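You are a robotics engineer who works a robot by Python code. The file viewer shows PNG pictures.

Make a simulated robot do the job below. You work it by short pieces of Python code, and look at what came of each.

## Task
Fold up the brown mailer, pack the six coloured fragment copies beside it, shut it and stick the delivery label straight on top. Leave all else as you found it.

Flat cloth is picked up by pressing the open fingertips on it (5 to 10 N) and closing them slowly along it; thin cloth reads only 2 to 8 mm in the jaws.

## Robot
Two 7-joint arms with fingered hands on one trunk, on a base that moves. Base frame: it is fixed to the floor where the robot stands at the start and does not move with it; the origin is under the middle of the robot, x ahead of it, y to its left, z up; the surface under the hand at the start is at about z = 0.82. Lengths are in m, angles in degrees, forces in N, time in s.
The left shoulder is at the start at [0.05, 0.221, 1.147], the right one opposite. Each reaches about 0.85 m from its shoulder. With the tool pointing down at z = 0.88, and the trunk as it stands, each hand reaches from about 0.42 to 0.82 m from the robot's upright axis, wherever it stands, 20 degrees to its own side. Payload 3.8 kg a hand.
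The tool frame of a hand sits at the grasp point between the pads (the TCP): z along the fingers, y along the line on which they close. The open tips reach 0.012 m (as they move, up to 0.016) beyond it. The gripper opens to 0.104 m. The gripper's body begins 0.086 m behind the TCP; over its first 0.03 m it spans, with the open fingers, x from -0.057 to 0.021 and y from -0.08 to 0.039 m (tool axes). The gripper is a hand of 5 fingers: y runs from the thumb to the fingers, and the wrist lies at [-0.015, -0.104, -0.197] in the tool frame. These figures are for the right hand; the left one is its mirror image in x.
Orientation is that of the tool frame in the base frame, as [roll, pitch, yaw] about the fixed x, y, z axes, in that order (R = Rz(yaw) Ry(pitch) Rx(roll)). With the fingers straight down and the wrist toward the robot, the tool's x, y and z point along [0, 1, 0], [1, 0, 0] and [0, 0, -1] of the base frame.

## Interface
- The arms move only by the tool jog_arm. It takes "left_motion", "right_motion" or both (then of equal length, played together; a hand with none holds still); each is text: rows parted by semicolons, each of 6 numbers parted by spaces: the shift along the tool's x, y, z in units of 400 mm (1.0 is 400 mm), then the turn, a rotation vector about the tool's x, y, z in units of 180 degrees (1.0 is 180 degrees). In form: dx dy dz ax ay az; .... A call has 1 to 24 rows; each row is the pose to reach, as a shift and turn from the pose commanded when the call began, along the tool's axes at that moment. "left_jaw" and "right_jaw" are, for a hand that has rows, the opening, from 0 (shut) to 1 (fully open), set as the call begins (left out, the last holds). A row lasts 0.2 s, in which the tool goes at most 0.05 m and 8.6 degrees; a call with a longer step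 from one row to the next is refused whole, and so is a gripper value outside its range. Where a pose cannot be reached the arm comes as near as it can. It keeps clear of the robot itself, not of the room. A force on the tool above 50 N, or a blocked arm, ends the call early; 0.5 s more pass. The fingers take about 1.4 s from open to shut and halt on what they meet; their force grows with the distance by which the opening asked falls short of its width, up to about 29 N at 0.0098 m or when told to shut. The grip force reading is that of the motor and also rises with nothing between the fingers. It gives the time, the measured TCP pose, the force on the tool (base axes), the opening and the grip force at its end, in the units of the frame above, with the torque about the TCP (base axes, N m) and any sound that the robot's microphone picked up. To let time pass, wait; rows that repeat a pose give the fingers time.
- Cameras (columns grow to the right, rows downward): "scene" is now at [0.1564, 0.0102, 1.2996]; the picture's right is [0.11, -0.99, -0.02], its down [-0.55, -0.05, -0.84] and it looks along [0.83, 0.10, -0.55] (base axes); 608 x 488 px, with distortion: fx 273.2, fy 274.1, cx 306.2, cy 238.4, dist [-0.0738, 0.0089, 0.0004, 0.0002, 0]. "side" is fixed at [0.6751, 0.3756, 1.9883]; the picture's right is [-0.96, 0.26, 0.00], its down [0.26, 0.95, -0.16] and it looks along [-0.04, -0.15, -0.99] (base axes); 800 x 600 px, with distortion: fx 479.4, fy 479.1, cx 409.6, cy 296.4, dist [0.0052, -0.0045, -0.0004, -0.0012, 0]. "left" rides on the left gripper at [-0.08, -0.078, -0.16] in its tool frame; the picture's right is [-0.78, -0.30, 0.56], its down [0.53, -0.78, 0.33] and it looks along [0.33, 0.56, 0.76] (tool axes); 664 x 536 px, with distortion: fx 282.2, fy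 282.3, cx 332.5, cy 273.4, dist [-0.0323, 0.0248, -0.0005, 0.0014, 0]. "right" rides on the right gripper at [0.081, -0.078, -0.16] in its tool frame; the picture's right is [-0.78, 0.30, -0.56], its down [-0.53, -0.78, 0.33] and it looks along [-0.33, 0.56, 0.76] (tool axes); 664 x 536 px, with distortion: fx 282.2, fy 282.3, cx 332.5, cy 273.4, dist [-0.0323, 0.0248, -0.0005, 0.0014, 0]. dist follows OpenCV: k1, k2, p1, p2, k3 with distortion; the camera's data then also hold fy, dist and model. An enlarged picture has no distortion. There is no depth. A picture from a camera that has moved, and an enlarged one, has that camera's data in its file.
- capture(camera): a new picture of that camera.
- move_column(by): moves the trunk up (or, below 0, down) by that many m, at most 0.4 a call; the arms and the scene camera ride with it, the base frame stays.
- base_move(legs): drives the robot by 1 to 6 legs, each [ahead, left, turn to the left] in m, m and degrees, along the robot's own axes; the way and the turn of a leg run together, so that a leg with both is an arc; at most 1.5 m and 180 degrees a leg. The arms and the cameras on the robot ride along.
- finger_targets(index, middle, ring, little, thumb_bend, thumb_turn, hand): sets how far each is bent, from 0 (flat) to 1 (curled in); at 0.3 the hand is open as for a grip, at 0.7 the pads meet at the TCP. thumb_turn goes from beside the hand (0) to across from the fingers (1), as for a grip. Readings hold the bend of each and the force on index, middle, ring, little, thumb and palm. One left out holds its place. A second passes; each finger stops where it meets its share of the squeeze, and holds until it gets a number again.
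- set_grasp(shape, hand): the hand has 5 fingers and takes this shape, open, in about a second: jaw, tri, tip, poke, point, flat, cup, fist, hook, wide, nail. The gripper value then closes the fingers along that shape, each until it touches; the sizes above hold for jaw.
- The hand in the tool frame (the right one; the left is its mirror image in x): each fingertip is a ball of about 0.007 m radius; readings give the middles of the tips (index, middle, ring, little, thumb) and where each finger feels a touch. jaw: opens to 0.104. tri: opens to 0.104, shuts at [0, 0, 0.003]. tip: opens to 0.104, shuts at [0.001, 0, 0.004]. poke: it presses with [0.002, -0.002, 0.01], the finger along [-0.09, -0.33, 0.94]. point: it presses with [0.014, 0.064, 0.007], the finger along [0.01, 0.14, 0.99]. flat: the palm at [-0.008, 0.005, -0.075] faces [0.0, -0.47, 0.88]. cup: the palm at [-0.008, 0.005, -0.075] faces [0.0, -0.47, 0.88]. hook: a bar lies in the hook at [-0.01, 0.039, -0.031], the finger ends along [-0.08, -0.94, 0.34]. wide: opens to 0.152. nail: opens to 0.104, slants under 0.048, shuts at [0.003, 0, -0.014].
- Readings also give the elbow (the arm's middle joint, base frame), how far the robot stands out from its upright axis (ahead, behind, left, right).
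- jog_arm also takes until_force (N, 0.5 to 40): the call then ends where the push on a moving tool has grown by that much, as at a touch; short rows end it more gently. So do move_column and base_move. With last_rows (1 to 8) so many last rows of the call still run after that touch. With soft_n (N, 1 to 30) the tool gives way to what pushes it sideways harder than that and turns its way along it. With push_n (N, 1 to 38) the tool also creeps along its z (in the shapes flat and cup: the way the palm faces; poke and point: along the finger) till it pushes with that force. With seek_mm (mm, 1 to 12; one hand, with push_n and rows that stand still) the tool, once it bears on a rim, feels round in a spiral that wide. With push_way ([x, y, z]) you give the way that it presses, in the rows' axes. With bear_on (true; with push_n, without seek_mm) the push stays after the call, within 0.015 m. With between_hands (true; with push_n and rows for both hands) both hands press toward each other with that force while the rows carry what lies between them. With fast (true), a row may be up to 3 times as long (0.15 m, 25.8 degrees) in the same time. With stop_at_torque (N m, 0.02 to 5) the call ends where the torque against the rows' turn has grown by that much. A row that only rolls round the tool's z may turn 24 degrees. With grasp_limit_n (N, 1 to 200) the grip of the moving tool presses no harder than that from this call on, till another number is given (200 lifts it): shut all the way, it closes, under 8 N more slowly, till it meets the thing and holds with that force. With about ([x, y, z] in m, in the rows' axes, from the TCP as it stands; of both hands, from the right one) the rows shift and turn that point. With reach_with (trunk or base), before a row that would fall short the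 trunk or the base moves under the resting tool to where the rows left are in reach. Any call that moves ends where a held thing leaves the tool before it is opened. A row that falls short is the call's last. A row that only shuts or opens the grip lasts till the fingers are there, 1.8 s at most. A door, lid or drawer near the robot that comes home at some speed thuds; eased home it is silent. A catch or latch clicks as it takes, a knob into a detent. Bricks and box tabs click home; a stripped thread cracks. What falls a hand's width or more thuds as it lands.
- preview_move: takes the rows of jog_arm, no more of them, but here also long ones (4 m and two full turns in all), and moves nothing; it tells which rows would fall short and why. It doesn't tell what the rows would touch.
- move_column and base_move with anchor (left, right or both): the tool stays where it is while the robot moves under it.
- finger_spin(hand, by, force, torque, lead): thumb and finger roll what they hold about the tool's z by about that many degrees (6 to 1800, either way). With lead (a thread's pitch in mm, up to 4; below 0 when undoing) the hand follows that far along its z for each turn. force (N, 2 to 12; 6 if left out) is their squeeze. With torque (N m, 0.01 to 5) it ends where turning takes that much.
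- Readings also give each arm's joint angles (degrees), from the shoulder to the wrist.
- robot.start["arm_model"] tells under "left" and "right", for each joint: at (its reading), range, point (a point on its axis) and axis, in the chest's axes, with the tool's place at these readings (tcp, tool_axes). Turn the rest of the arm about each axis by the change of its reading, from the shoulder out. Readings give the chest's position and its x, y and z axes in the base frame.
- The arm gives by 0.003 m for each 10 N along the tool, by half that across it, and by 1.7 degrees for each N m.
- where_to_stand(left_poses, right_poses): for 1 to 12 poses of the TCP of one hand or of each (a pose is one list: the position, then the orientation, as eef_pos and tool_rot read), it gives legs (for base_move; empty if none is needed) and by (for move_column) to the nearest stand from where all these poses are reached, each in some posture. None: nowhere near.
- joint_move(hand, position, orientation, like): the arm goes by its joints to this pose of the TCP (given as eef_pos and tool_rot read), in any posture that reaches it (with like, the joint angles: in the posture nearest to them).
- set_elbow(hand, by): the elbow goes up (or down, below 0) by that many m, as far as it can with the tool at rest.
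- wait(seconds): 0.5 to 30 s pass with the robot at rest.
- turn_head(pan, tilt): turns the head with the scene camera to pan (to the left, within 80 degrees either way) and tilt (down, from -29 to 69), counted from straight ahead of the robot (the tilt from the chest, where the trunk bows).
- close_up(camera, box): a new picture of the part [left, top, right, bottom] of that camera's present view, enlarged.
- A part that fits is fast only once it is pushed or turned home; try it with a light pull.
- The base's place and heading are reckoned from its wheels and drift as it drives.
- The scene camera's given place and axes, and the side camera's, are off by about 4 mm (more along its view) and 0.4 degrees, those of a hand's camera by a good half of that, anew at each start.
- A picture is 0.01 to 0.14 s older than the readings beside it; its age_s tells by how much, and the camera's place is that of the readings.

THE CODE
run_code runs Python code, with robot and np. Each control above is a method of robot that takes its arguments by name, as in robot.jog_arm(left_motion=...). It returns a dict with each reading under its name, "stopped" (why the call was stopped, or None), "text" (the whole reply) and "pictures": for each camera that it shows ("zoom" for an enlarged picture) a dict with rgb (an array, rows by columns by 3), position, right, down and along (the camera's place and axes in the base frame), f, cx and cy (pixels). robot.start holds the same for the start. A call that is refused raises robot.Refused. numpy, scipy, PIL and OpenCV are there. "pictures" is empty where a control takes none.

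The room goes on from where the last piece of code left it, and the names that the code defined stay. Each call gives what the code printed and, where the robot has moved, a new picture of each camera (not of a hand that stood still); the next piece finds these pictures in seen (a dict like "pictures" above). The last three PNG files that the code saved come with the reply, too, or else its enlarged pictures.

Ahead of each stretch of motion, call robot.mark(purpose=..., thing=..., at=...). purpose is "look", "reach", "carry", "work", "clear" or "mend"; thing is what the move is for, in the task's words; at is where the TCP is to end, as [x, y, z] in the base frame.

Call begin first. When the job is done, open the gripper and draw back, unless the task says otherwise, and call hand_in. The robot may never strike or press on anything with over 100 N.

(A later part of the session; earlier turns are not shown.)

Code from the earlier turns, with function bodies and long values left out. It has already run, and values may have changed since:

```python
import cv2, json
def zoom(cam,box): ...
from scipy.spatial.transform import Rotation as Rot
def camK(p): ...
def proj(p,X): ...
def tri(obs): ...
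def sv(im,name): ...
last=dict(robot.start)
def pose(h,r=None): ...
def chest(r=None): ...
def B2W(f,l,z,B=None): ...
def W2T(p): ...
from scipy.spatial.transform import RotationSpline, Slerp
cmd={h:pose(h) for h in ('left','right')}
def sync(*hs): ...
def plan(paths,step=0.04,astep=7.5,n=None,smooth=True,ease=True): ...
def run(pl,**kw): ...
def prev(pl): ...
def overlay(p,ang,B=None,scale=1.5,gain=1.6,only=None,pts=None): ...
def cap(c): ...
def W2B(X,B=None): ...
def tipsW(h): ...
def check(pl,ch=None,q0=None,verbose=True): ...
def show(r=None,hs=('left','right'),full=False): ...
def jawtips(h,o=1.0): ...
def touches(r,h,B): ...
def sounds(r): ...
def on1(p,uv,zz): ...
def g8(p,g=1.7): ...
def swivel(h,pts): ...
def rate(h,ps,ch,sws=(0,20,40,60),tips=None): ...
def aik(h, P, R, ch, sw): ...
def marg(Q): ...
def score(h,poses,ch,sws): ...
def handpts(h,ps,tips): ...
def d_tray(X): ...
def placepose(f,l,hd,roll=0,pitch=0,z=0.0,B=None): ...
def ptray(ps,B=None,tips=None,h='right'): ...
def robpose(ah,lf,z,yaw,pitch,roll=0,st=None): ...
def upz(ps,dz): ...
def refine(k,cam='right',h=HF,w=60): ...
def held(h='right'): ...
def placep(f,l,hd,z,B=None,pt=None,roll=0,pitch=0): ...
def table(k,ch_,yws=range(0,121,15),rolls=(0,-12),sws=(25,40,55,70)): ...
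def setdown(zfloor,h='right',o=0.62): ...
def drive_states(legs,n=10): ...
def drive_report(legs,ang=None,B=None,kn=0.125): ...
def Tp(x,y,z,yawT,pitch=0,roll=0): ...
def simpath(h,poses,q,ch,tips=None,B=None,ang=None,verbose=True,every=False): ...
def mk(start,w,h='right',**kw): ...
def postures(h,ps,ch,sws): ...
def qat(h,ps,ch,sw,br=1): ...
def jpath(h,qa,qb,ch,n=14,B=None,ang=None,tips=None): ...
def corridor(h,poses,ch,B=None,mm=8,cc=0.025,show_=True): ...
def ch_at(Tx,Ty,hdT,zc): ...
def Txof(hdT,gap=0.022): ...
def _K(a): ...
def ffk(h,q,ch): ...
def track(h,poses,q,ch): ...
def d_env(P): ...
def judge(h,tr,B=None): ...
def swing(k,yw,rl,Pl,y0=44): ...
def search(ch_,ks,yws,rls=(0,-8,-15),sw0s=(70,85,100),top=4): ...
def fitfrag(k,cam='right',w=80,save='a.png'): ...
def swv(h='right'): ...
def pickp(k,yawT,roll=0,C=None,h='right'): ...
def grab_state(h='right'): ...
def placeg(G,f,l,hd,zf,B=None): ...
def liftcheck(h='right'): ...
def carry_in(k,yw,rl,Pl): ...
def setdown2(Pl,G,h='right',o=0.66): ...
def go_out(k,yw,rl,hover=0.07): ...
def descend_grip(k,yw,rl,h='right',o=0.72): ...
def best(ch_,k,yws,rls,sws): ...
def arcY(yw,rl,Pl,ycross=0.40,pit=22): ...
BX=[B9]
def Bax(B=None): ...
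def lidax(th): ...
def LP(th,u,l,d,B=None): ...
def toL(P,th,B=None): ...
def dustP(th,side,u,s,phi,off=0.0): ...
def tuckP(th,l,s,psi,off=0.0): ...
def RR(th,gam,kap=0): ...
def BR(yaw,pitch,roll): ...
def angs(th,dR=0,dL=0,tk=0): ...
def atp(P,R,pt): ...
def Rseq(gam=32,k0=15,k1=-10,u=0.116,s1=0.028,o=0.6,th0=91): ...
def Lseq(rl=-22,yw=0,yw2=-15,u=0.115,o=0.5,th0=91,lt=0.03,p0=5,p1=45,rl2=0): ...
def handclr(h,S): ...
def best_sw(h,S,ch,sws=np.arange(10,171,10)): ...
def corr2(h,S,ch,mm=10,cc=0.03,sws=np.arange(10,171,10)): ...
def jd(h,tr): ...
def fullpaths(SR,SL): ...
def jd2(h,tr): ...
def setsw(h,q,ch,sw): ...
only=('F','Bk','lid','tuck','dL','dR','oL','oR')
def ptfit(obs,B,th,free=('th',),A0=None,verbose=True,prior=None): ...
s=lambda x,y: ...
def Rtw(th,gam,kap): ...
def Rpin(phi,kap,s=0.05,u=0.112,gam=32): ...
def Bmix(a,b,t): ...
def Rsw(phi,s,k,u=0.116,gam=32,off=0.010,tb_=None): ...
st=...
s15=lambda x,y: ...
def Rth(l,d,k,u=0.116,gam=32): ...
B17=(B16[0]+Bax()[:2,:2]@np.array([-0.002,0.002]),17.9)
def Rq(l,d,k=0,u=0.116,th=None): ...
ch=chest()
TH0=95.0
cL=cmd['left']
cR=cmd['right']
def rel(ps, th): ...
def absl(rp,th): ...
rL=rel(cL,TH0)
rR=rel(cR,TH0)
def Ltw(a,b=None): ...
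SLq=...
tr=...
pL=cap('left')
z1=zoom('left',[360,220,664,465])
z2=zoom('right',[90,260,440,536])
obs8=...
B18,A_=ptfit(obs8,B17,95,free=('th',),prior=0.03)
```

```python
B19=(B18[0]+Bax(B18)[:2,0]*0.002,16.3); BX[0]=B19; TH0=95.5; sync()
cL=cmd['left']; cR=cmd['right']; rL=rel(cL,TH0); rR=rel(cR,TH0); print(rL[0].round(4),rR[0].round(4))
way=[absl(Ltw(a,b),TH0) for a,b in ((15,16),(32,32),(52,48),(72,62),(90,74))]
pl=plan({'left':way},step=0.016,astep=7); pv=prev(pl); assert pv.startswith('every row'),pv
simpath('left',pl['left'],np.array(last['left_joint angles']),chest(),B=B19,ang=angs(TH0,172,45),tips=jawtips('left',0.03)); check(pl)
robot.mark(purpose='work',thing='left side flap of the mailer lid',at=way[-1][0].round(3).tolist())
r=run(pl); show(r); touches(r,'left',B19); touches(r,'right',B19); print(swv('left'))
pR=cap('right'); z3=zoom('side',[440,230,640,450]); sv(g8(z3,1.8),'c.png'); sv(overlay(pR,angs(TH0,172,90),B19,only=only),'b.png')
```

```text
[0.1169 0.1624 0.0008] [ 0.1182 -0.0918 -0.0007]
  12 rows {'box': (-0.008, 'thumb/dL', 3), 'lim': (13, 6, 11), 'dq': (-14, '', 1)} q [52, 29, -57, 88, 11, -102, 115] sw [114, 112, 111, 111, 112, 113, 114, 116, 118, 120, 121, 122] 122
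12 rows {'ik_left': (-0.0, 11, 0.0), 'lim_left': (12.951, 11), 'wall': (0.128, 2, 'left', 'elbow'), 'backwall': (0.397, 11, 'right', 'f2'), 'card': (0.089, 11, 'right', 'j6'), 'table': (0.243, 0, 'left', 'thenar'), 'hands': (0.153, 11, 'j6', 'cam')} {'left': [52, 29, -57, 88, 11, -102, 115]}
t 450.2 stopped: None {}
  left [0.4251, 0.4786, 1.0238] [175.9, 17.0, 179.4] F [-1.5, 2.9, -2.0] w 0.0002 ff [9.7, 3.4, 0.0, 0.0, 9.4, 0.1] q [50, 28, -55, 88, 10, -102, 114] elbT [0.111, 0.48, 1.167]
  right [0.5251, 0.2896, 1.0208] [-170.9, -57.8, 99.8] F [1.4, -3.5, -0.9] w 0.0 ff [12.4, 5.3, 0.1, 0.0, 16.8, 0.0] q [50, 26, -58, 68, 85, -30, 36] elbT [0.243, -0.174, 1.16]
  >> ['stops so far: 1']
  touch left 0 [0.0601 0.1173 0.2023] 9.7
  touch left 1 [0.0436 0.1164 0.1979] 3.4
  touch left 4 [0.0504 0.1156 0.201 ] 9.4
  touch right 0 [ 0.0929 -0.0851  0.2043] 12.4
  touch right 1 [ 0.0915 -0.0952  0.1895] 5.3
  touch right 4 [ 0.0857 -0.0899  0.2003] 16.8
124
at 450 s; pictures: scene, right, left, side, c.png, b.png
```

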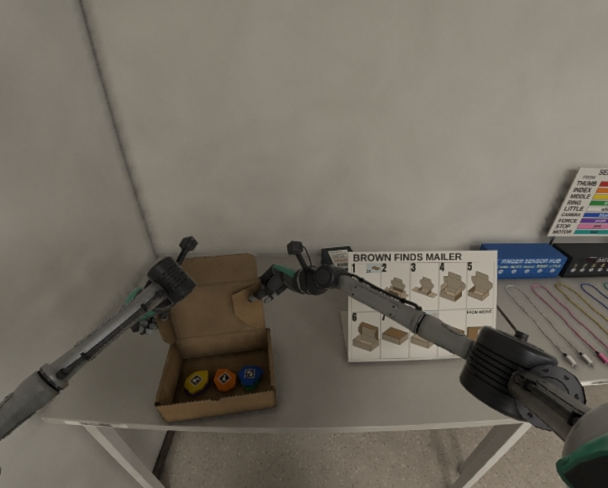

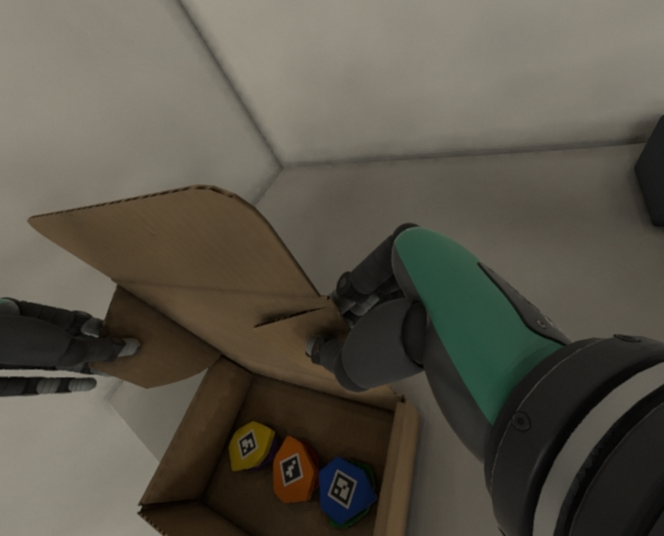

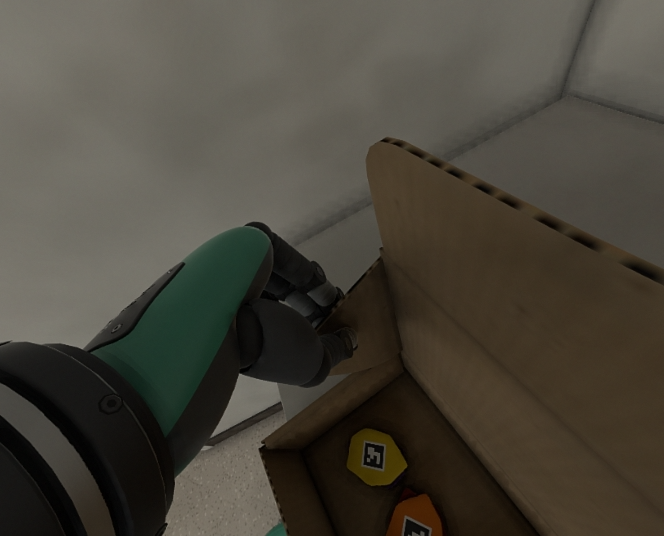

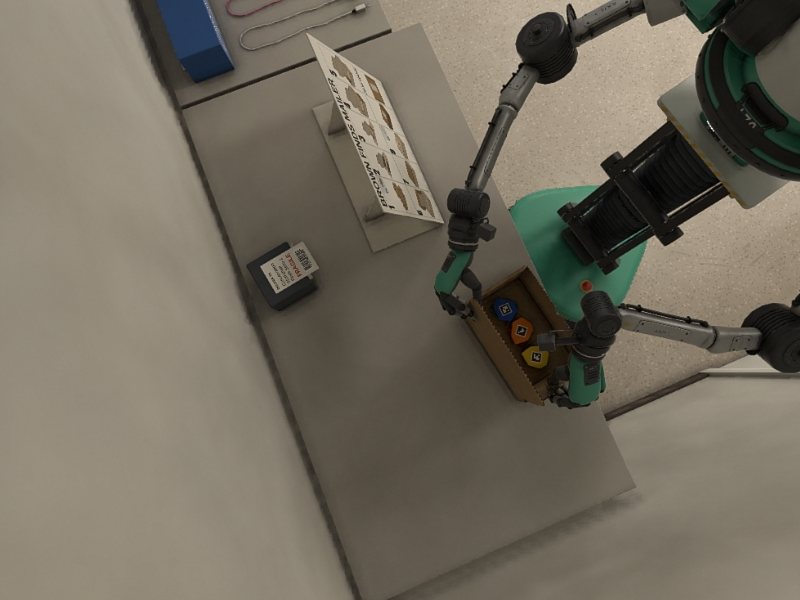

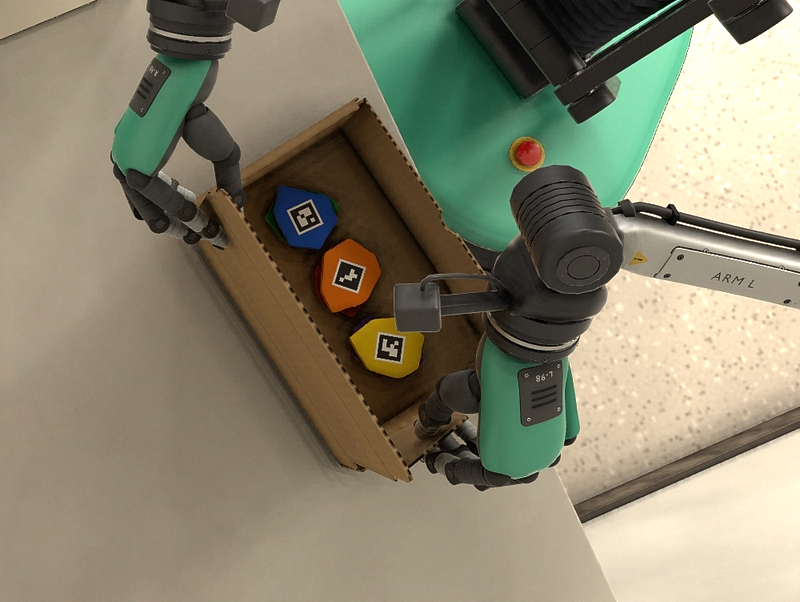

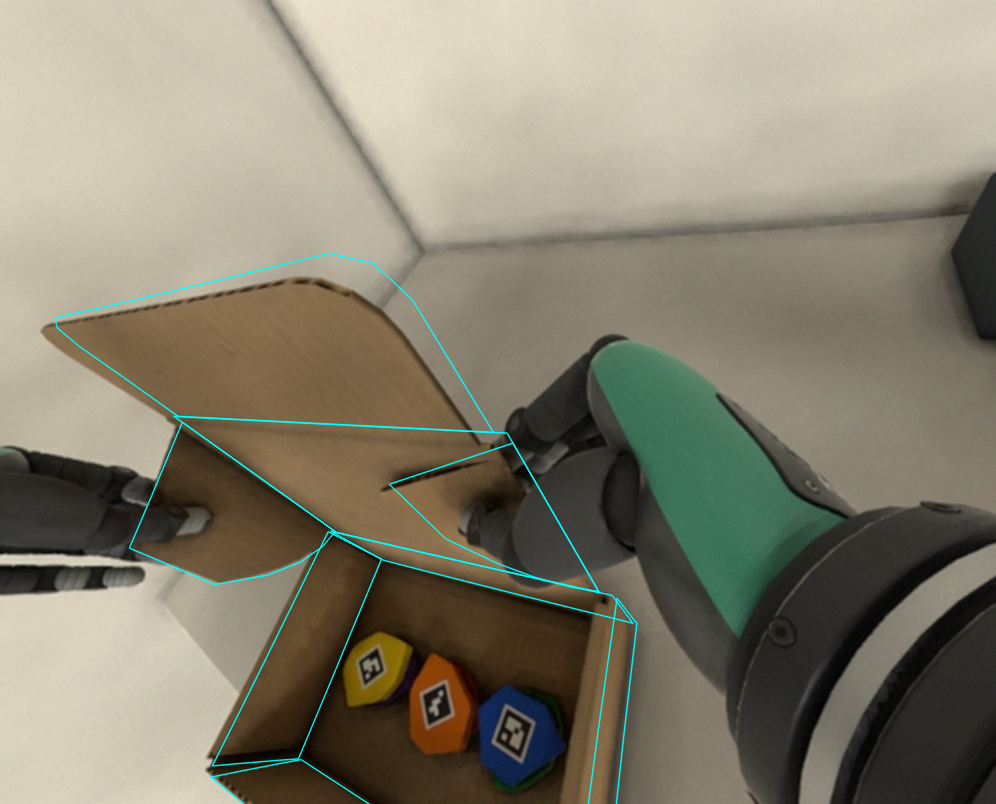

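```python
B20=(B19[0]-Bax(B19)[:2,0]*0.002,16.3); BX[0]=B20; TH0=93.3; sync()
rR=rel(cmd['right'],TH0); print(rR[0].round(4),toL(tipsW('left'),TH0).round(4)[[0,1,4]])
def Lix(th,phi,yaw,pitch,y,roll=-23,u=0.119,s=0.040): return atp(dustP(th,1,u,s,phi,0.0085),BR(yaw,pitch,roll),(-0.006,y,0.0038))
wA=[Lix(TH0,90,b,pt,y,s=0.0375,u=0.12) for b,pt,y in ((69,-2,0.008),(63,-1,0.012),(56,0,0.019),(49,0,0.025),(42,0,0.0278))]
def steps(pp): return [(round(float(np.linalg.norm(b[0]-a[0])),3),round(float(np.degrees(Rot.from_matrix(b[1]@a[1].T).magnitude())),1)) for a,b in zip(pp,pp[1:])]
print(steps([cmd['left']]+wA))
ths=[91,87,82,76.5,71,65.5,60,55,50,46,43,42]; phs=[95,99,101]+[102]*9; yws=[35,28,21,14,7,1,-4,-7,-9,-10,-10,-10]
wL=[Lix(t,p,y,8*(TH0-t)/51,0.0278) for t,p,y in zip(ths,phs,yws)]; wR=[absl(rR,t) for t in ths]
print(steps([wA[-1]]+wL),steps([cmd['right']]+wR))
handclr('left',[dict(ps=p,A=angs(t,172,f),o=0.4) for p,t,f in list(zip([wA[-1]]+wL,[TH0]+ths,[90]+phs))])
print(prev({'left':wA+wL,'right':[cmd['right']]*5+wR})[:200]); check({'left':wA+wL,'right':[cmd['right']]*5+wR});
```

```text
[ 0.1183 -0.0924 -0.0048] [[0.1178 0.1213 0.0311]
 [0.1119 0.1222 0.0465]
 [0.116  0.1096 0.0393]]
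[(0.01, 10.3), (0.003, 5.7), (0.006, 6.7), (0.006, 7.0), (0.004, 7.0)]
[(0.01, 6.9), (0.01, 6.8), (0.012, 6.7), (0.013, 6.7), (0.013, 6.7), (0.012, 5.7), (0.012, 4.7), (0.011, 2.8), (0.011, 1.8), (0.009, 1.0), (0.007, 0.5), (0.002, 0.2)] [(0.005, 2.3), (0.008, 4.0), (0.01, 5.0), (0.011, 5.5), (0.011, 5.5), (0.011, 5.5), (0.011, 5.5), (0.01, 5.0), (0.01, 5.0), (0.008, 4.0), (0.006, 3.0), (0.002, 1.0)]
   [0.458 0.413 1.026] wr [0.32 0.39 1.2 ] {'dL': (0, 'f0'), 'lid': (29, 'f0')}
   [0.449 0.411 1.024] wr [0.31 0.4  1.2 ] {'dL': (0, 'f0'), 'lid': (29, 'f0')}
   [0.44 0.41 1.02] wr [0.3  0.42 1.19] {'dL': (0, 'f0'), 'lid': (26, 'f0'), 'tuck': (32, 'f0')}
   [0.429 0.41  1.015] wr [0.29 0.43 1.19] {'dL': (0, 'f0'), 'lid': (23, 'f0'), 'tuck': (27, 'f0')}
   [0.418 0.411 1.009] wr [0.28 0.45 1.18] {'dL': (0, 'f0'), 'lid': (18, 'f0'), 'tuck': (23, 'f0')}
   [0.408 0.413 1.002] wr [0.27 0.47 1.17] {'dL': (0, 'f0'), 'lid': (14, 'f0'), 'tuck': (19, 'f0')}
   [0.399 0.414 0.994] wr [0.27 0.48 1.16] {'dL': (0, 'f0'), 'lid': (10, 'f0'), 'tuck': (17, 'f0')}
   [0.39  0.415 0.984] wr [0.26 0.49 1.15] {'dL': (0, 'f0'), 'lid': (7, 'f0'), 'tuck': (15, 'f0')}
   [0.384 0.416 0.975] wr [0.26 0.5  1.14] {'dL': (0, 'f0'), 'lid': (5, 'f0'), 'tuck': (14, 'f0')}
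   [0.378 0.416 0.966] wr [0.25 0.5  1.13] {'dL': (-1, 'f0'), 'lid': (4, 'f0'), 'tuck': (14, 'f0')}
   [0.374 0.415 0.958] wr [0.25 0.5  1.12] {'dL': (-1, 'f0'), 'lid': (3, 'f0'), 'tuck': (15, 'f0')}
   [0.371 0.415 0.952] wr [0.24 0.5  1.11] {'dL': (-1, 'f0'), 'lid': (3, 'f0'), 'tuck': (15, 'f0'), 'oL': (34, 'thumb')}
   [0.37  0.415 0.95 ] wr [0.24 0.5  1.11] {'dL': (-1, 'f0'), 'lid': (3, 'f0'), 'tuck': (16, 'f0'), 'oL': (32, 'thumb'), 'F': (33, 'thumb'), 'iL': (33, 'thumb')}
every row is in reach
left fingertips at the last pose, as now bent (base frame): [[0.323, 0.452, 0.951], [0.317, 0.466, 0.945], [0.313, 0.482, 0.943], [0.311, 0.5, 0.946], [0.308, 0.455, 0.949]]
righ
17 rows {'ik_left': (-0.0, 16, 0.0), 'lim_left': (21.404, 0), 'ik_right': (-0.0, 16, 0.0), 'lim_right': (49.348, 4), 'wall': (0.092, 14, 'left', 'elbow'), 'backwall': (0.399, 0, 'right', 'f1'), 'card': (0.09, 4, 'right', 'j6'), 'table': (0.113, 16, 'right', 'j6'), 'hands': (0.178, 2, 'cam', 'cam')} {'left': [32, 70, -59, 106, 63, -22, 34], 'right': [34, 36, -72, 82, 57, 31, 27]}
at 450 s; pictures: scene, side
```

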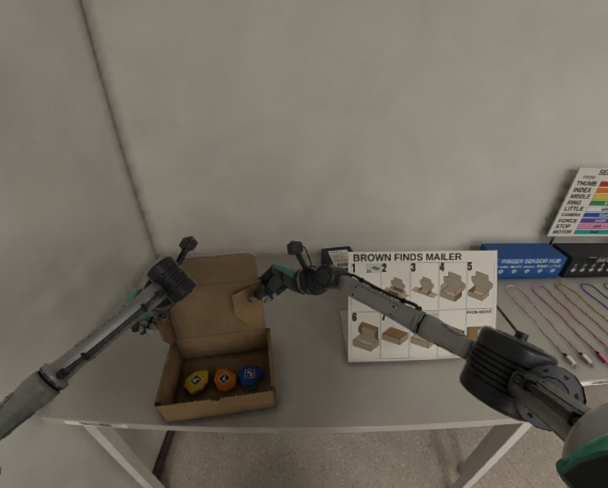

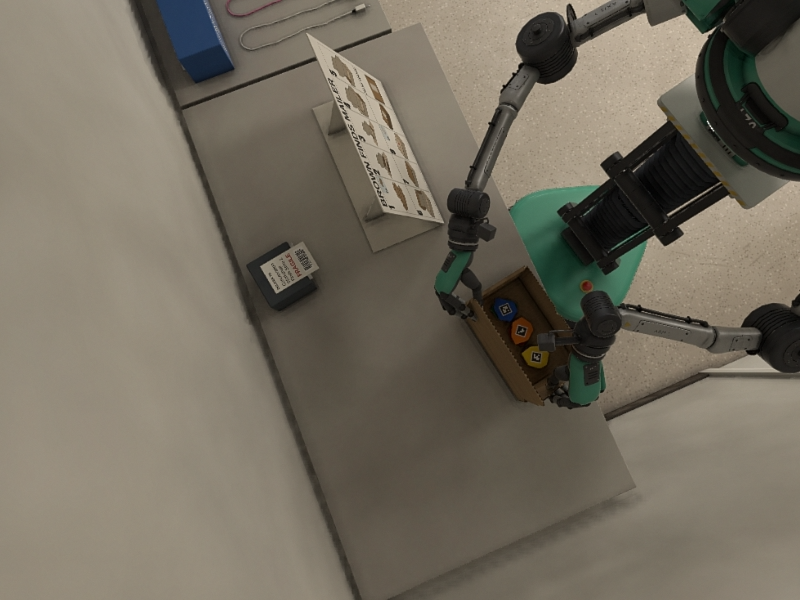

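```python
def blend(a,b,t): return (a[0]*(1-t)+b[0]*t,Slerp([0,1],Rot.from_matrix([a[1],b[1]]))(t).as_matrix())
wA=[Lix(TH0,93,b,pt,y,s=s_,u=0.119,roll=rl) for b,pt,y,s_,rl in ((69,-3,0.008,0.033,-19),(63,-2,0.012,0.034,-20),(56,-1,0.019,0.036,-21),(49,0,0.025,0.038,-22),(42,0,0.0278,0.04,-23))]
wL=[Lix(t,p,y,8*(TH0-t)/51,0.0278,s=0.042,roll=-24) for t,p,y in zip(ths,[97,100,102]+[102]*9,yws)]
st=steps([cmd['left']]+wA+wL); print(st[:7]); assert max(x[1] for x in st)<8.4
robot.mark(purpose='work',thing='lid of the brown mailer',at=wR[-1][0].round(3).tolist())
r=run({'left':wA+wL[:3],'right':[cmd['right']]*5+wR[:3]},left_jaw=0.4); show(r); touches(r,'left',B20); touches(r,'right',B20); print(sounds(r))
pR=cap('right'); pL=cap('left'); sv(overlay(pL,angs(82,172,102),B20,only=only),'a.png'); sv(overlay(pR,angs(82,172,102),B20,only=only),'b.png')
```

```text
[(0.005, 9.4), (0.004, 5.8), (0.008, 6.8), (0.008, 6.8), (0.006, 7.1), (0.009, 6.9), (0.01, 6.8)]
Traceback (most recent call last):
  File "code248", line 4, in <module>
    st=steps([cmd['left']]+wA+wL); print(st[:7]); assert max(x[1] for x in st)<8.4
                                                         ^^^^^^^^^^^^^^^^^^^^^^^^^
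AssertionError
at 450 s; pictures: none, as the robot has not moved
```

```python
wA[0]=blend(cmd['left'],wA[1],0.5)
st=steps([cmd['left']]+wA+wL); print(st[:7]); assert max(x[1] for x in st)<8.4
robot.mark(purpose='work',thing='lid of the brown mailer',at=wR[-1][0].round(3).tolist())
r=run({'left':wA+wL[:3],'right':[cmd['right']]*5+wR[:3]},left_jaw=0.4); show(r); touches(r,'left',B20); touches(r,'right',B20); print(sounds(r))
pR=cap('right'); pL=cap('left'); sv(overlay(pL,angs(82,172,102),B20,only=only),'a.png'); sv(overlay(pR,angs(82,172,102),B20,only=only),'b.png')
```

```text
[(0.004, 6.8), (0.004, 6.8), (0.008, 6.8), (0.008, 6.8), (0.006, 7.1), (0.009, 6.9), (0.01, 6.8)]
t 452.3 stopped: None {}
  left [0.3724, 0.4601, 1.0176] [177.9, 23.9, 127.0] F [-0.6, 3.6, 0.3] w 0.0426 ff [3.6, 0.0, 0.0, 0.1, 0.1, 0.0] q [37, 59, -50, 111, 35, -55, 79] elbT [-0.01, 0.579, 1.2]
  right [0.504, 0.2814, 1.0212] [168.2, -57.3, 117.4] F [0.9, -3.3, 0.8] w 0.0 ff [11.9, 5.0, 0.1, 0.0, 17.0, 0.1] q [45, 32, -60, 78, 78, -17, 38] elbT [0.222, -0.205, 1.149]
  >> ['stops so far: 1']
  touch left 0 [0.0311 0.1116 0.191 ] 3.6
  touch right 0 [ 0.072  -0.0875  0.2045] 11.9
  touch right 1 [ 0.0741 -0.0962  0.1896] 5.0
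  touch right 4 [ 0.0651 -0.0912  0.1985] 17.0
["left joints allow a turn about the tool's z of: [30.0, -130.0]", "right joints allow a turn about the tool's z of: [0.0, 0.0]", 'stops so far: 1']
at 452 s; pictures: scene, right, left, side, a.png, b.png
```

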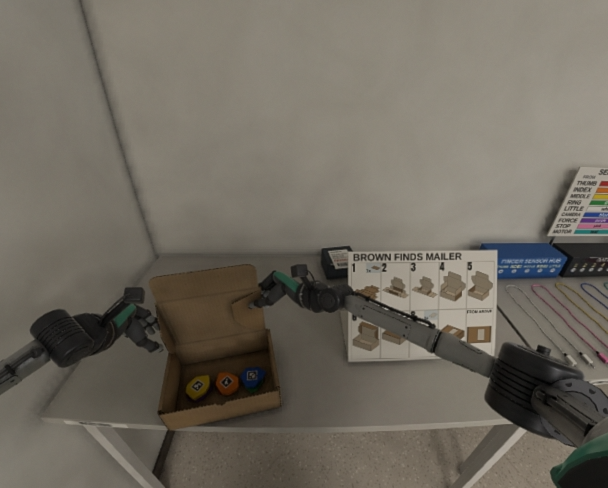

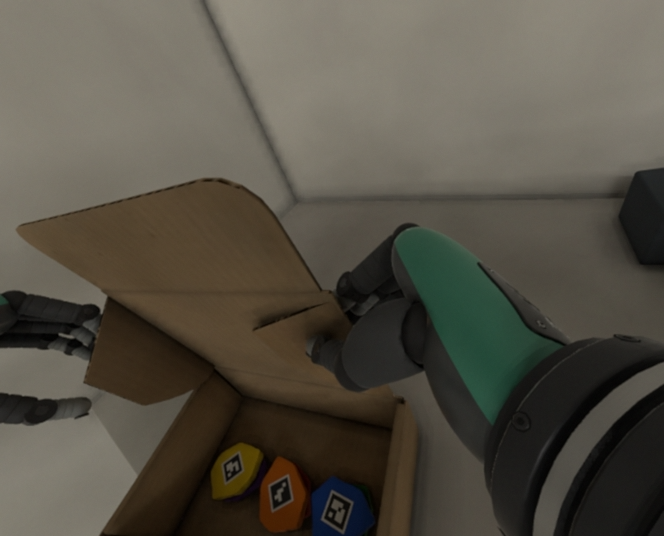

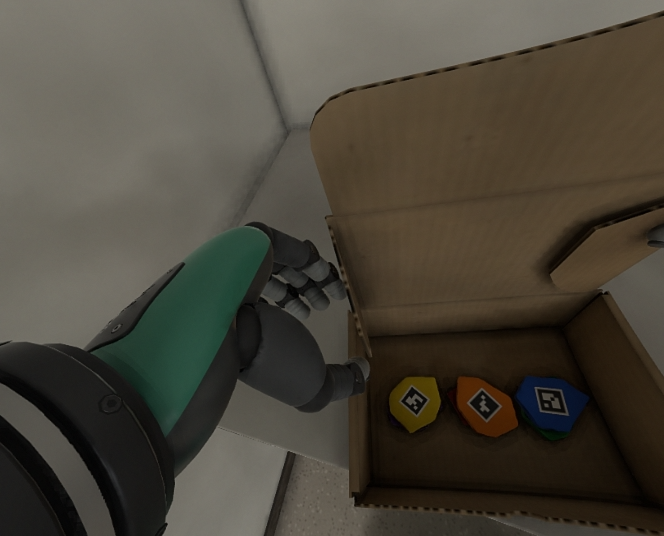

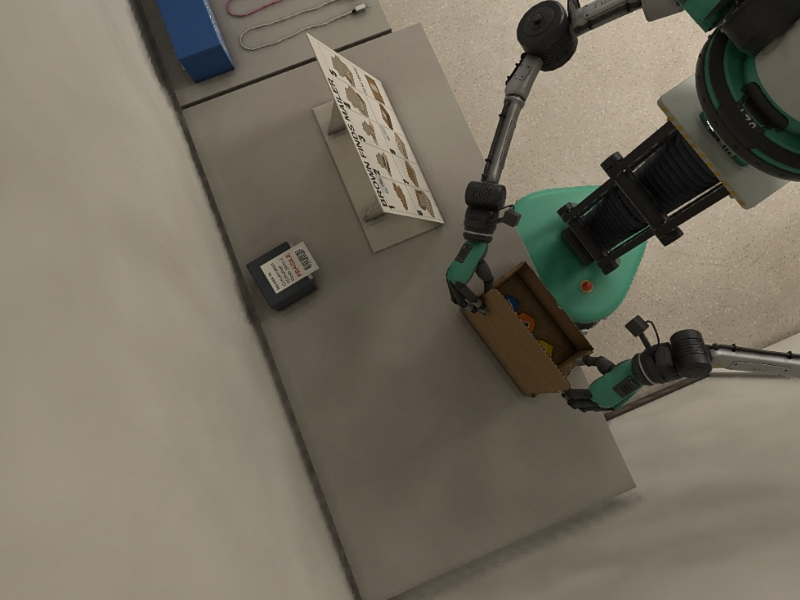

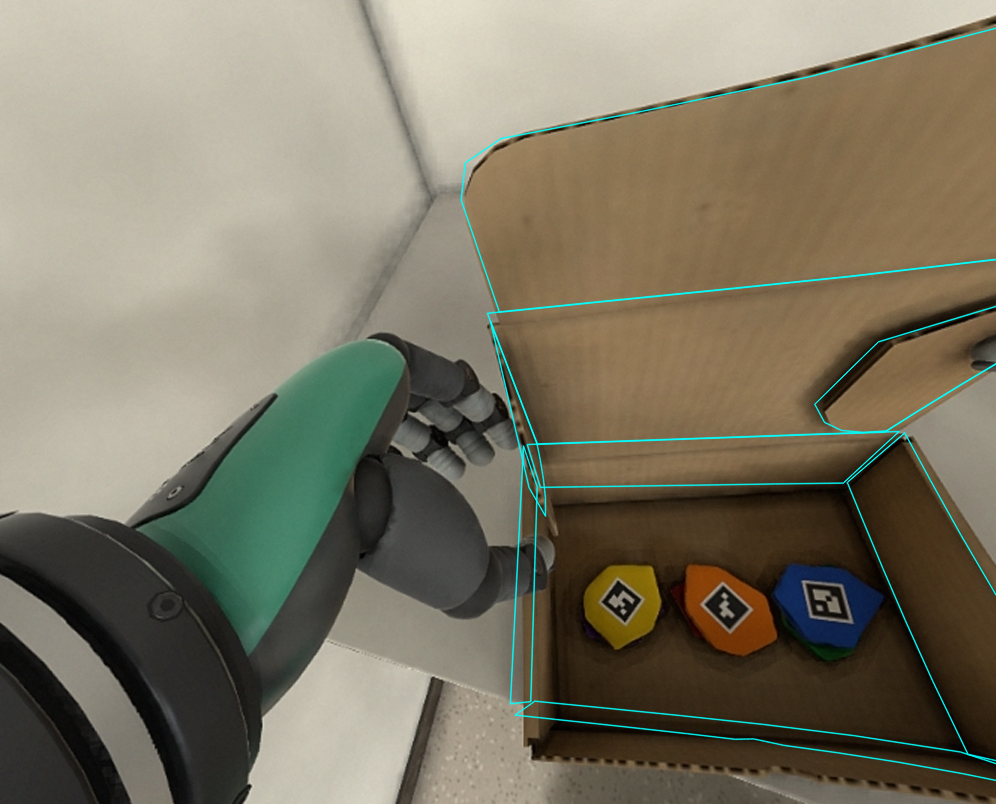

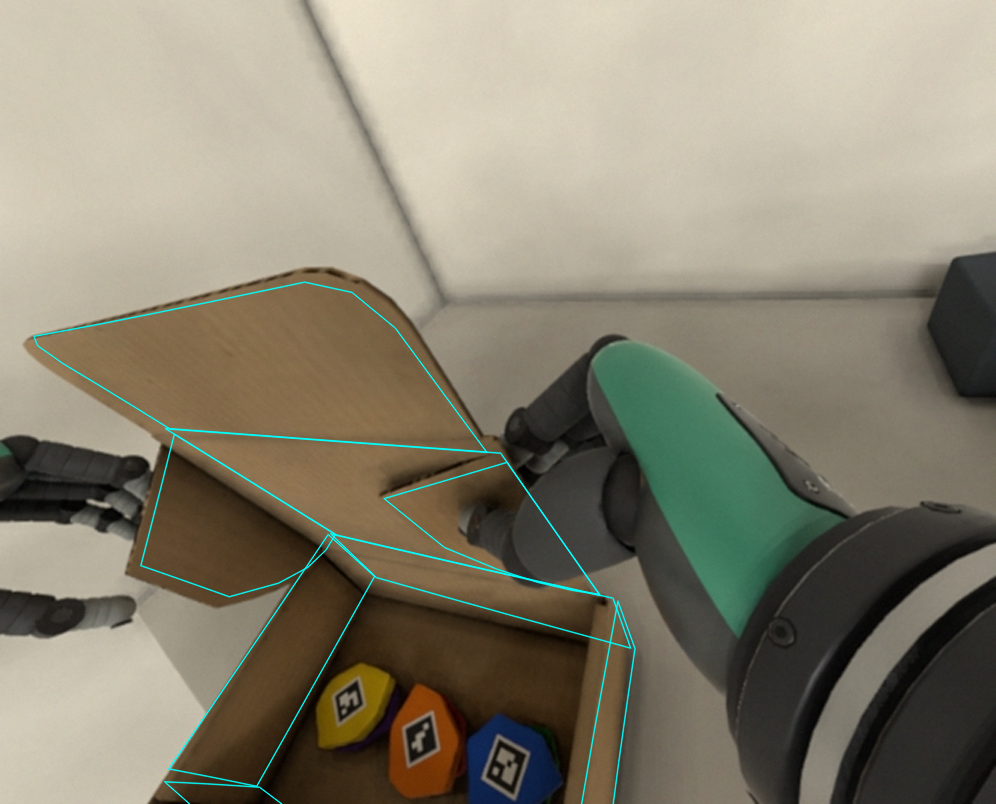

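```python
z1=zoom('left',[310,190,664,530]); sv(g8(z1,1.9),'a.png'); z3=zoom('side',[440,230,640,450]); sv(g8(z3,1.8),'c.png'); z2=zoom('right',[70,250,430,536]); sv(g8(z2,1.9),'b.png')
```

```text
at 453 s; pictures: a.png, c.png, b.png
```

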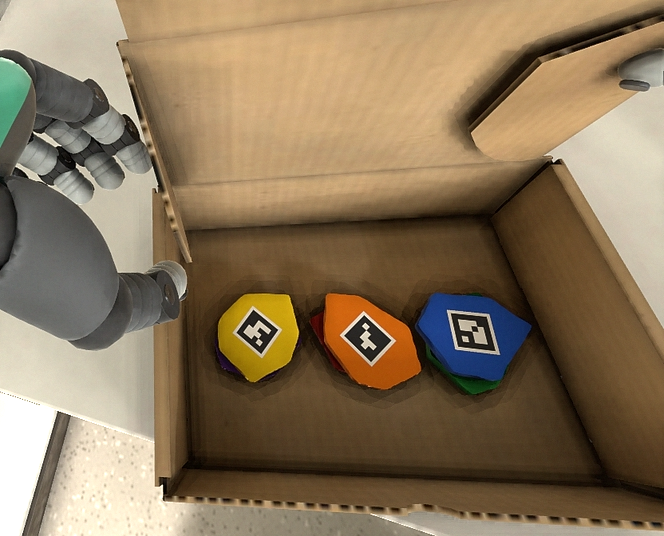

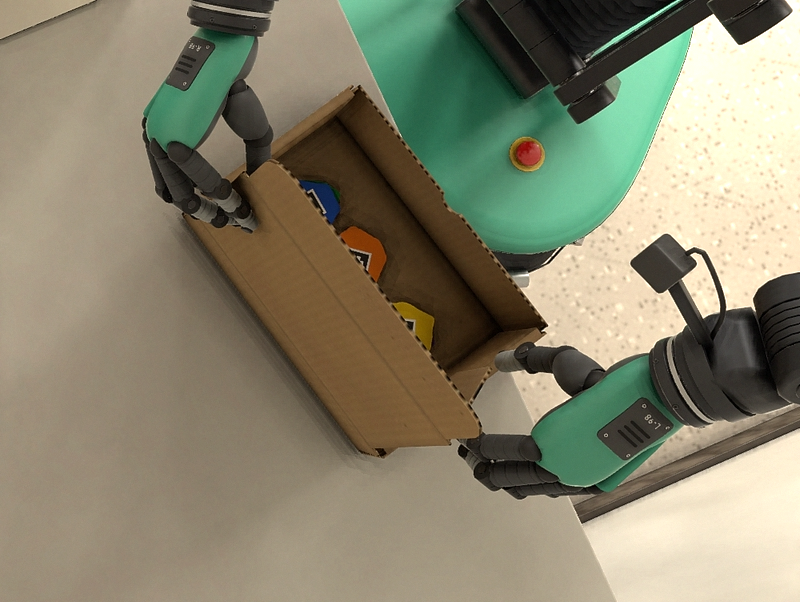

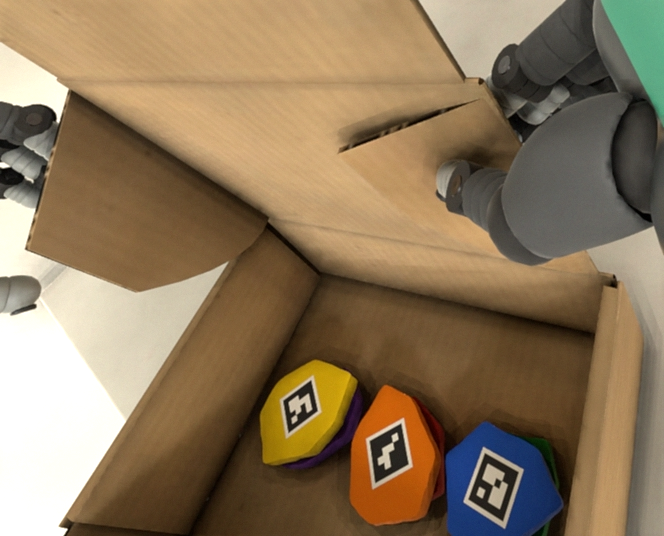

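```python
obs9=[(z1,(118,43),('lid',0.164,0.1175,0)),(z1,(189,262),('dL',0.132,0.0725,0)),(z1,(552,158),('lid',0,-0.1255,0)),(z1,(156,485),('b',-0.081,0.130,0.083)),(z1,(493,215),('b',0.082,-0.121,0.003)),
      (z2,(482,80),('lid',0.164,-0.1175,0)),(z2,(600,273),('lid',0.001,-0.1175,0)),(z2,(613,278),('lid',0,-0.1255,0)),(z2,(268,220),('lid',0.001,0.1175,0)),(z2,(27,249),('dL',0.132,0.0725,0)),(z2,(138,292),('dL',0.072,0.0725,0)),(z2,(60,526),('b',-0.081,0.130,0.083)),(z2,(320,272),('b',0.082,0.121,0.003))]
B21,A_=ptfit(obs9,B20,84,free=('th','dL'),A0=dict(dL=100),prior=0.03); BX[0]=B21
obsS=[(z3,(546,331),('b',-0.083,0.130,0.083)),(z3,(352,86),('b',-0.083,-0.130,0.083)),(z3,(247,170),('lid',0.164,-0.1175,0)),(z3,(380,456),('b',0.083,0.130,0.083)),(z3,(184,213),('b',0.083,-0.130,0.083))]
ptfit(obsS,B21,84,free=('th',),prior=0.03)
print(toL(pose('right')[0],A_['th']).round(4),toL(tipsW('left'),A_['th']).round(4)[[0,1,4]])
print(W2T(np.array([B2W(f,l,0,B21) for f in (-0.085,0.085) for l in (-0.128,0.128)])).round(3))
```

```text
[0.396  0.3432] 19.84 {'th': 85.2, 'dR': 0.0, 'dL': 106.7, 'tk': 0.0} res mm [[-1.7, 0.5], [-2.6, -13.8], [-3.6, 0.1], [-1.8, -5.8], [-7.4, -0.9], [2.6, 1.4], [2.5, 4.5], [4.5, 3.6], [0.7, 2.7], [-0.6, 5.2], [0.5, 6.3], [3.1, 2.0], [2.9, 5.4]]
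[0.3918 0.3516] 21.5 {'th': 82.1, 'dR': 0.0, 'dL': 0.0, 'tk': 0.0} res mm [[-3.1, 3.3], [-6.9, 1.8], [0.1, 0.1], [5.3, 1.8], [4.7, -7.3]]
[ 0.1182 -0.0948 -0.0047] [[0.1171 0.1198 0.0289]
 [0.1116 0.1348 0.035 ]
 [0.1177 0.108  0.0858]]
[[0.381 0.147 0.82 ]
 [0.325 0.397 0.82 ]
 [0.547 0.185 0.82 ]
 [0.491 0.434 0.82 ]]
at 453 s; pictures: none, as the robot has not moved
```

```python
zs=zoom('scene',[130,250,310,440]); sv(overlay(zs,angs(85,172,104),B21,only=only,gain=1.9,scale=1.6),'a.png')
for nm,a,b in (('dL corner',(189,262),(27,249)),('lid TL',(118,43),(58,80)),('left wall front',(156,485),(60,526)),('back right',(552,158),(613,278))):
    P=tri([z1,z2],[a,b]) if False else None
    def ray(p,uv):
        d=np.array(p['along'])+(uv[0]-p['cx'])/p['f']*np.array(p['right'])+(uv[1]-p['cy'])/p['f']*np.array(p['down']); return np.array(p['position']),d/np.linalg.norm(d)
    (o1,d1),(o2,d2)=ray(z1,a),ray(z2,b); t=np.linalg.lstsq(np.c_[d1,-d2],o2-o1,rcond=None)[0]; P=(o1+t[0]*d1+o2+t[1]*d2)/2
    print(nm,W2B(P,B21).round(4),toL(P,85.2).round(4),round(np.linalg.norm(o1+t[0]*d1-o2-t[1]*d2),4))
```

```text
dL corner [0.0006 0.0957 0.2087] [0.1324 0.0957 0.0745] 0.0163
lid TL [0.0731 0.1159 0.2467] [ 0.1642  0.1159 -0.0009] 0.0014
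left wall front [-0.0821  0.1283  0.0872] [0.0183 0.1283 0.1671] 0.0041
back right [ 0.0841 -0.123   0.0898] [ 0.0069 -0.123   0.0013] 0.0031
at 453 s; pictures: a.png
```

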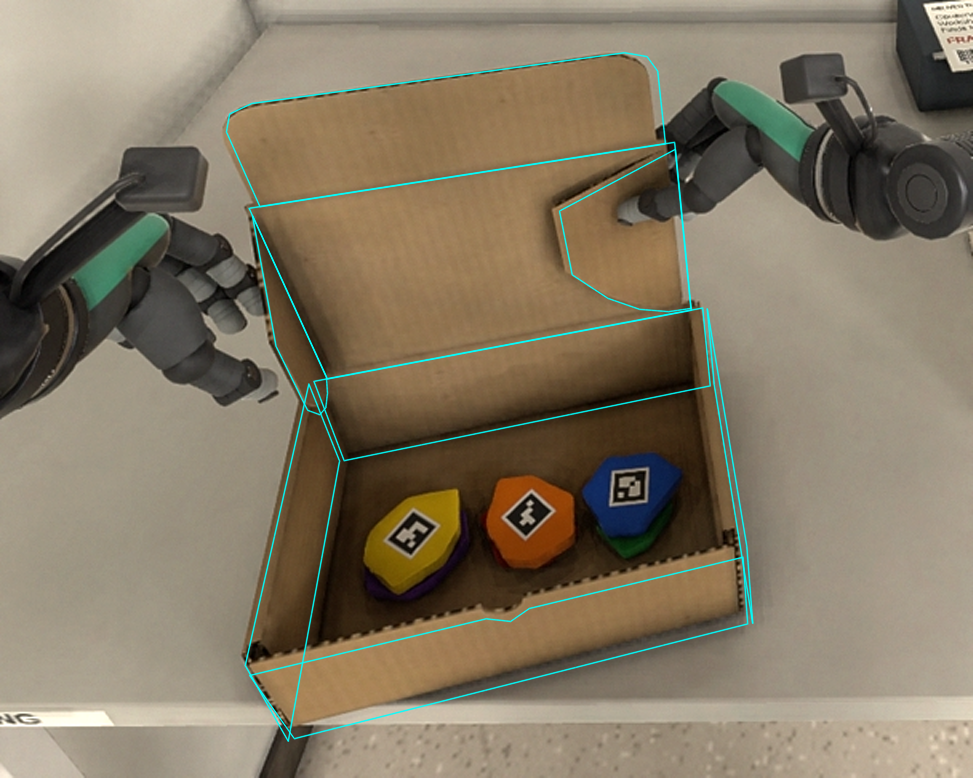

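```python
def ray(p,uv):
    K,d,R,c=camK(p); uv=np.atleast_2d(np.array(uv,float))
    n=cv2.undistortPoints(uv.reshape(-1,1,2),np.array(K,float),np.array(d,float)).reshape(-1,2)
    v=np.c_[n,np.ones(len(n))]@R; return np.array(c),v/np.linalg.norm(v,axis=1)[:,None]
P=B2W(0.02,0.1,0.083,B21); print(np.abs(on1(pL,proj(pL,P)[0],P[2])-P).max())
BX[0]=B21; TH1=84.8; sync(); rR=rel(cmd['right'],TH1); ixL=toL(tipsW('left')[0],TH1); print(rR[0].round(4),ixL.round(4))
tipL=np.array(last['left_fingertips'])[0]; RL0=cmd['left'][1]
B22=(B21[0]+Bax(B21)[:2,0]*0.028+Bax(B21)[:2,1]*0.004,16.0)
ths=[82,78,73,68,63,58,53.5,49.5,46,43.5,42]; tB=[0,0.03,0.08,0.16,0.27,0.42,0.58,0.74,0.88,0.97,1]
wL=[];wR=[];Bs=[]
for i,(t,b) in enumerate(zip(ths,tB)):
    BX[0]=Bmix(B21,B22,b); Bs.append(BX[0]); e=(TH1-t)/(TH1-42)
    Rn=Slerp([0,1],Rot.from_matrix([RL0,BR(-4,22,-32)]))(min(1,e*1.0)).as_matrix()
    wL.append(atp(LP(t,ixL[0],ixL[1]+0.002*min(1,3*e),ixL[2]+0.002*e),Rn,tipL)); wR.append(absl(rR,t))
print(steps([cmd['left']]+wL),steps([cmd['right']]+wR))
for p,t,b in list(zip(wL,ths,Bs))[::2]: BX[0]=b; handclr('left',[dict(ps=p,A=angs(t,172,101),o=0.4)])
BX[0]=B21; print(prev({'left':wL,'right':wR})[:30]); check({'left':wL,'right':wR})
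print(W2T(np.array([B2W(f,l,0,B22) for f in (-0.085,0.085) for l in (-0.128,0.128)])).round(3))
```

```text
5.218048215738236e-15
[ 0.1182 -0.0948 -0.0055] [0.1173 0.1198 0.0282]
[(0.006, 1.5), (0.008, 2.1), (0.01, 2.7), (0.009, 2.7), (0.009, 2.8), (0.009, 2.9), (0.008, 2.7), (0.008, 2.6), (0.007, 2.3), (0.005, 1.7), (0.003, 0.9)] [(0.006, 2.8), (0.008, 4.0), (0.009, 5.0), (0.009, 5.0), (0.008, 5.0), (0.008, 5.0), (0.007, 4.5), (0.006, 4.0), (0.005, 3.5), (0.004, 2.5), (0.003, 1.5)]
   [0.421 0.409 1.015] wr [0.28 0.44 1.18] {'dL': (0, 'f0'), 'lid': (14, 'f0'), 'tuck': (21, 'f0')}
   [0.407 0.409 1.005] wr [0.25 0.44 1.16] {'dL': (1, 'f0'), 'lid': (14, 'f0'), 'tuck': (22, 'f0')}
   [0.396 0.409 0.99 ] wr [0.23 0.45 1.13] {'dL': (2, 'f0'), 'lid': (13, 'f0'), 'tuck': (22, 'f0')}
   [0.393 0.412 0.973] wr [0.22 0.47 1.1 ] {'dL': (2, 'f0'), 'lid': (12, 'f0'), 'tuck': (23, 'f0')}
   [0.394 0.416 0.958] wr [0.22 0.48 1.08] {'dL': (2, 'f0'), 'lid': (12, 'f0'), 'tuck': (25, 'f0')}
   [0.394 0.417 0.95 ] wr [0.22 0.49 1.06] {'dL': (2, 'f0'), 'lid': (12, 'f0'), 'tuck': (25, 'f0'), 'iL': (27, 'thumb'), 'oL': (28, 'thumb'), 'F': (30, 'thumb')}
every row is in reach
left fin
11 rows {'ik_left': (-0.0, 10, 0.0), 'lim_left': (28.77, 3), 'ik_right': (-0.0, 10, 0.0), 'lim_right': (55.583, 10), 'wall': (0.096, 5, 'left', 'elbow'), 'backwall': (0.428, 0, 'right', 'f2'), 'card': (0.116, 0, 'right', 'j6'), 'table': (0.099, 10, 'right', 'j6'), 'hands': (0.197, 0, 'f0', 'thumb')} {'left': [13, 65, -44, 105, 5, -11, 91], 'right': [35, 33, -72, 77, 58, 36, 26]}
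[[0.398 0.161 0.82 ]
 [0.359 0.414 0.82 ]
 [0.566 0.187 0.82 ]
 [0.527 0.44  0.82 ]]
at 453 s; pictures: scene, side
```

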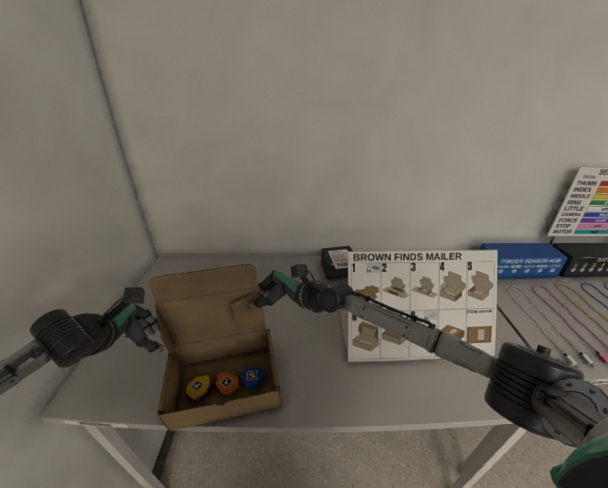

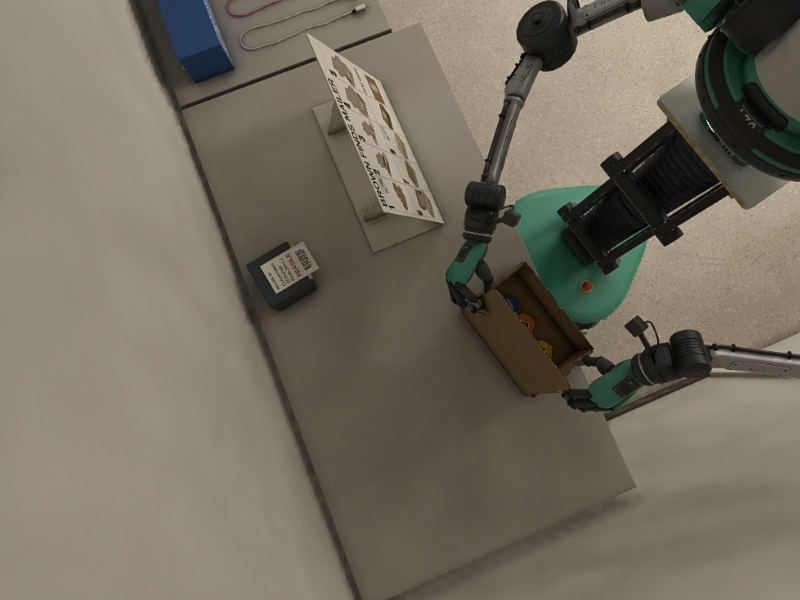

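```python
wL=[];wR=[]
for i,(t,b) in enumerate(zip(ths,tB)):
    BX[0]=Bmix(B21,B22,b); e=(TH1-t)/(TH1-42)
    Rn=Slerp([0,1],Rot.from_matrix([RL0,BR(-3,16,-31)]))(min(1,e)).as_matrix()
    wL.append(atp(LP(t,ixL[0],ixL[1]+0.0015*min(1,3*e),ixL[2]+0.001*e),Rn,tipL)); wR.append(absl(rR,t))
BX[0]=B22
robot.mark(purpose='work',thing='lid of the brown mailer',at=wR[-1][0].round(3).tolist())
r=run({'left':wL,'right':wR}); show(r); touches(r,'left',B22); touches(r,'right',B22); print(sounds(r),swv('left'),swv('right'))
pR=cap('right'); pL=cap('left'); sv(overlay(pL,angs(42,172,101),B22,only=only),'a.png'); sv(overlay(pR,angs(42,172,101),B22,only=only),'b.png')
zs=zoom('scene',[130,270,310,440]); sv(overlay(zs,angs(42,172,101),B22,only=only,gain=1.9,scale=1.6),'c.png')
```

```text
t 455.2 stopped: None {}
  left [0.3375, 0.4619, 0.9524] [164.6, 31.1, 103.5] F [-2.0, 2.3, 0.2] w 0.0425 ff [3.0, 0.0, 0.1, 0.1, 0.0, 0.0] q [26, 68, -56, 104, 29, -13, 74] elbT [-0.055, 0.59, 1.213]
  right [0.449, 0.2677, 0.9891] [112.6, -34.7, 156.1] F [-0.4, -4.7, 6.1] w 0.0013 ff [13.5, 6.0, 0.1, 0.0, 17.1, 0.0] q [36, 32, -73, 76, 59, 36, 26] elbT [0.187, -0.21, 1.119]
  >> ['stops so far: 1']
  touch left 0 [-0.0197  0.1122  0.1348] 3.0
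  touch right 0 [-0.0027 -0.0835  0.1738] 13.5
  touch right 1 [ 0.0101 -0.0943  0.1616] 6.0
  touch right 4 [-0.0027 -0.0884  0.165 ] 17.1
["left joints allow a turn about the tool's z of: [330.0, -160.0]", "right joints allow a turn about the tool's z of: [30.0, -220.0]", 'stops so far: 1'] 92 111
at 455 s; pictures: scene, right, left, side, a.png, b.png, c.png
```

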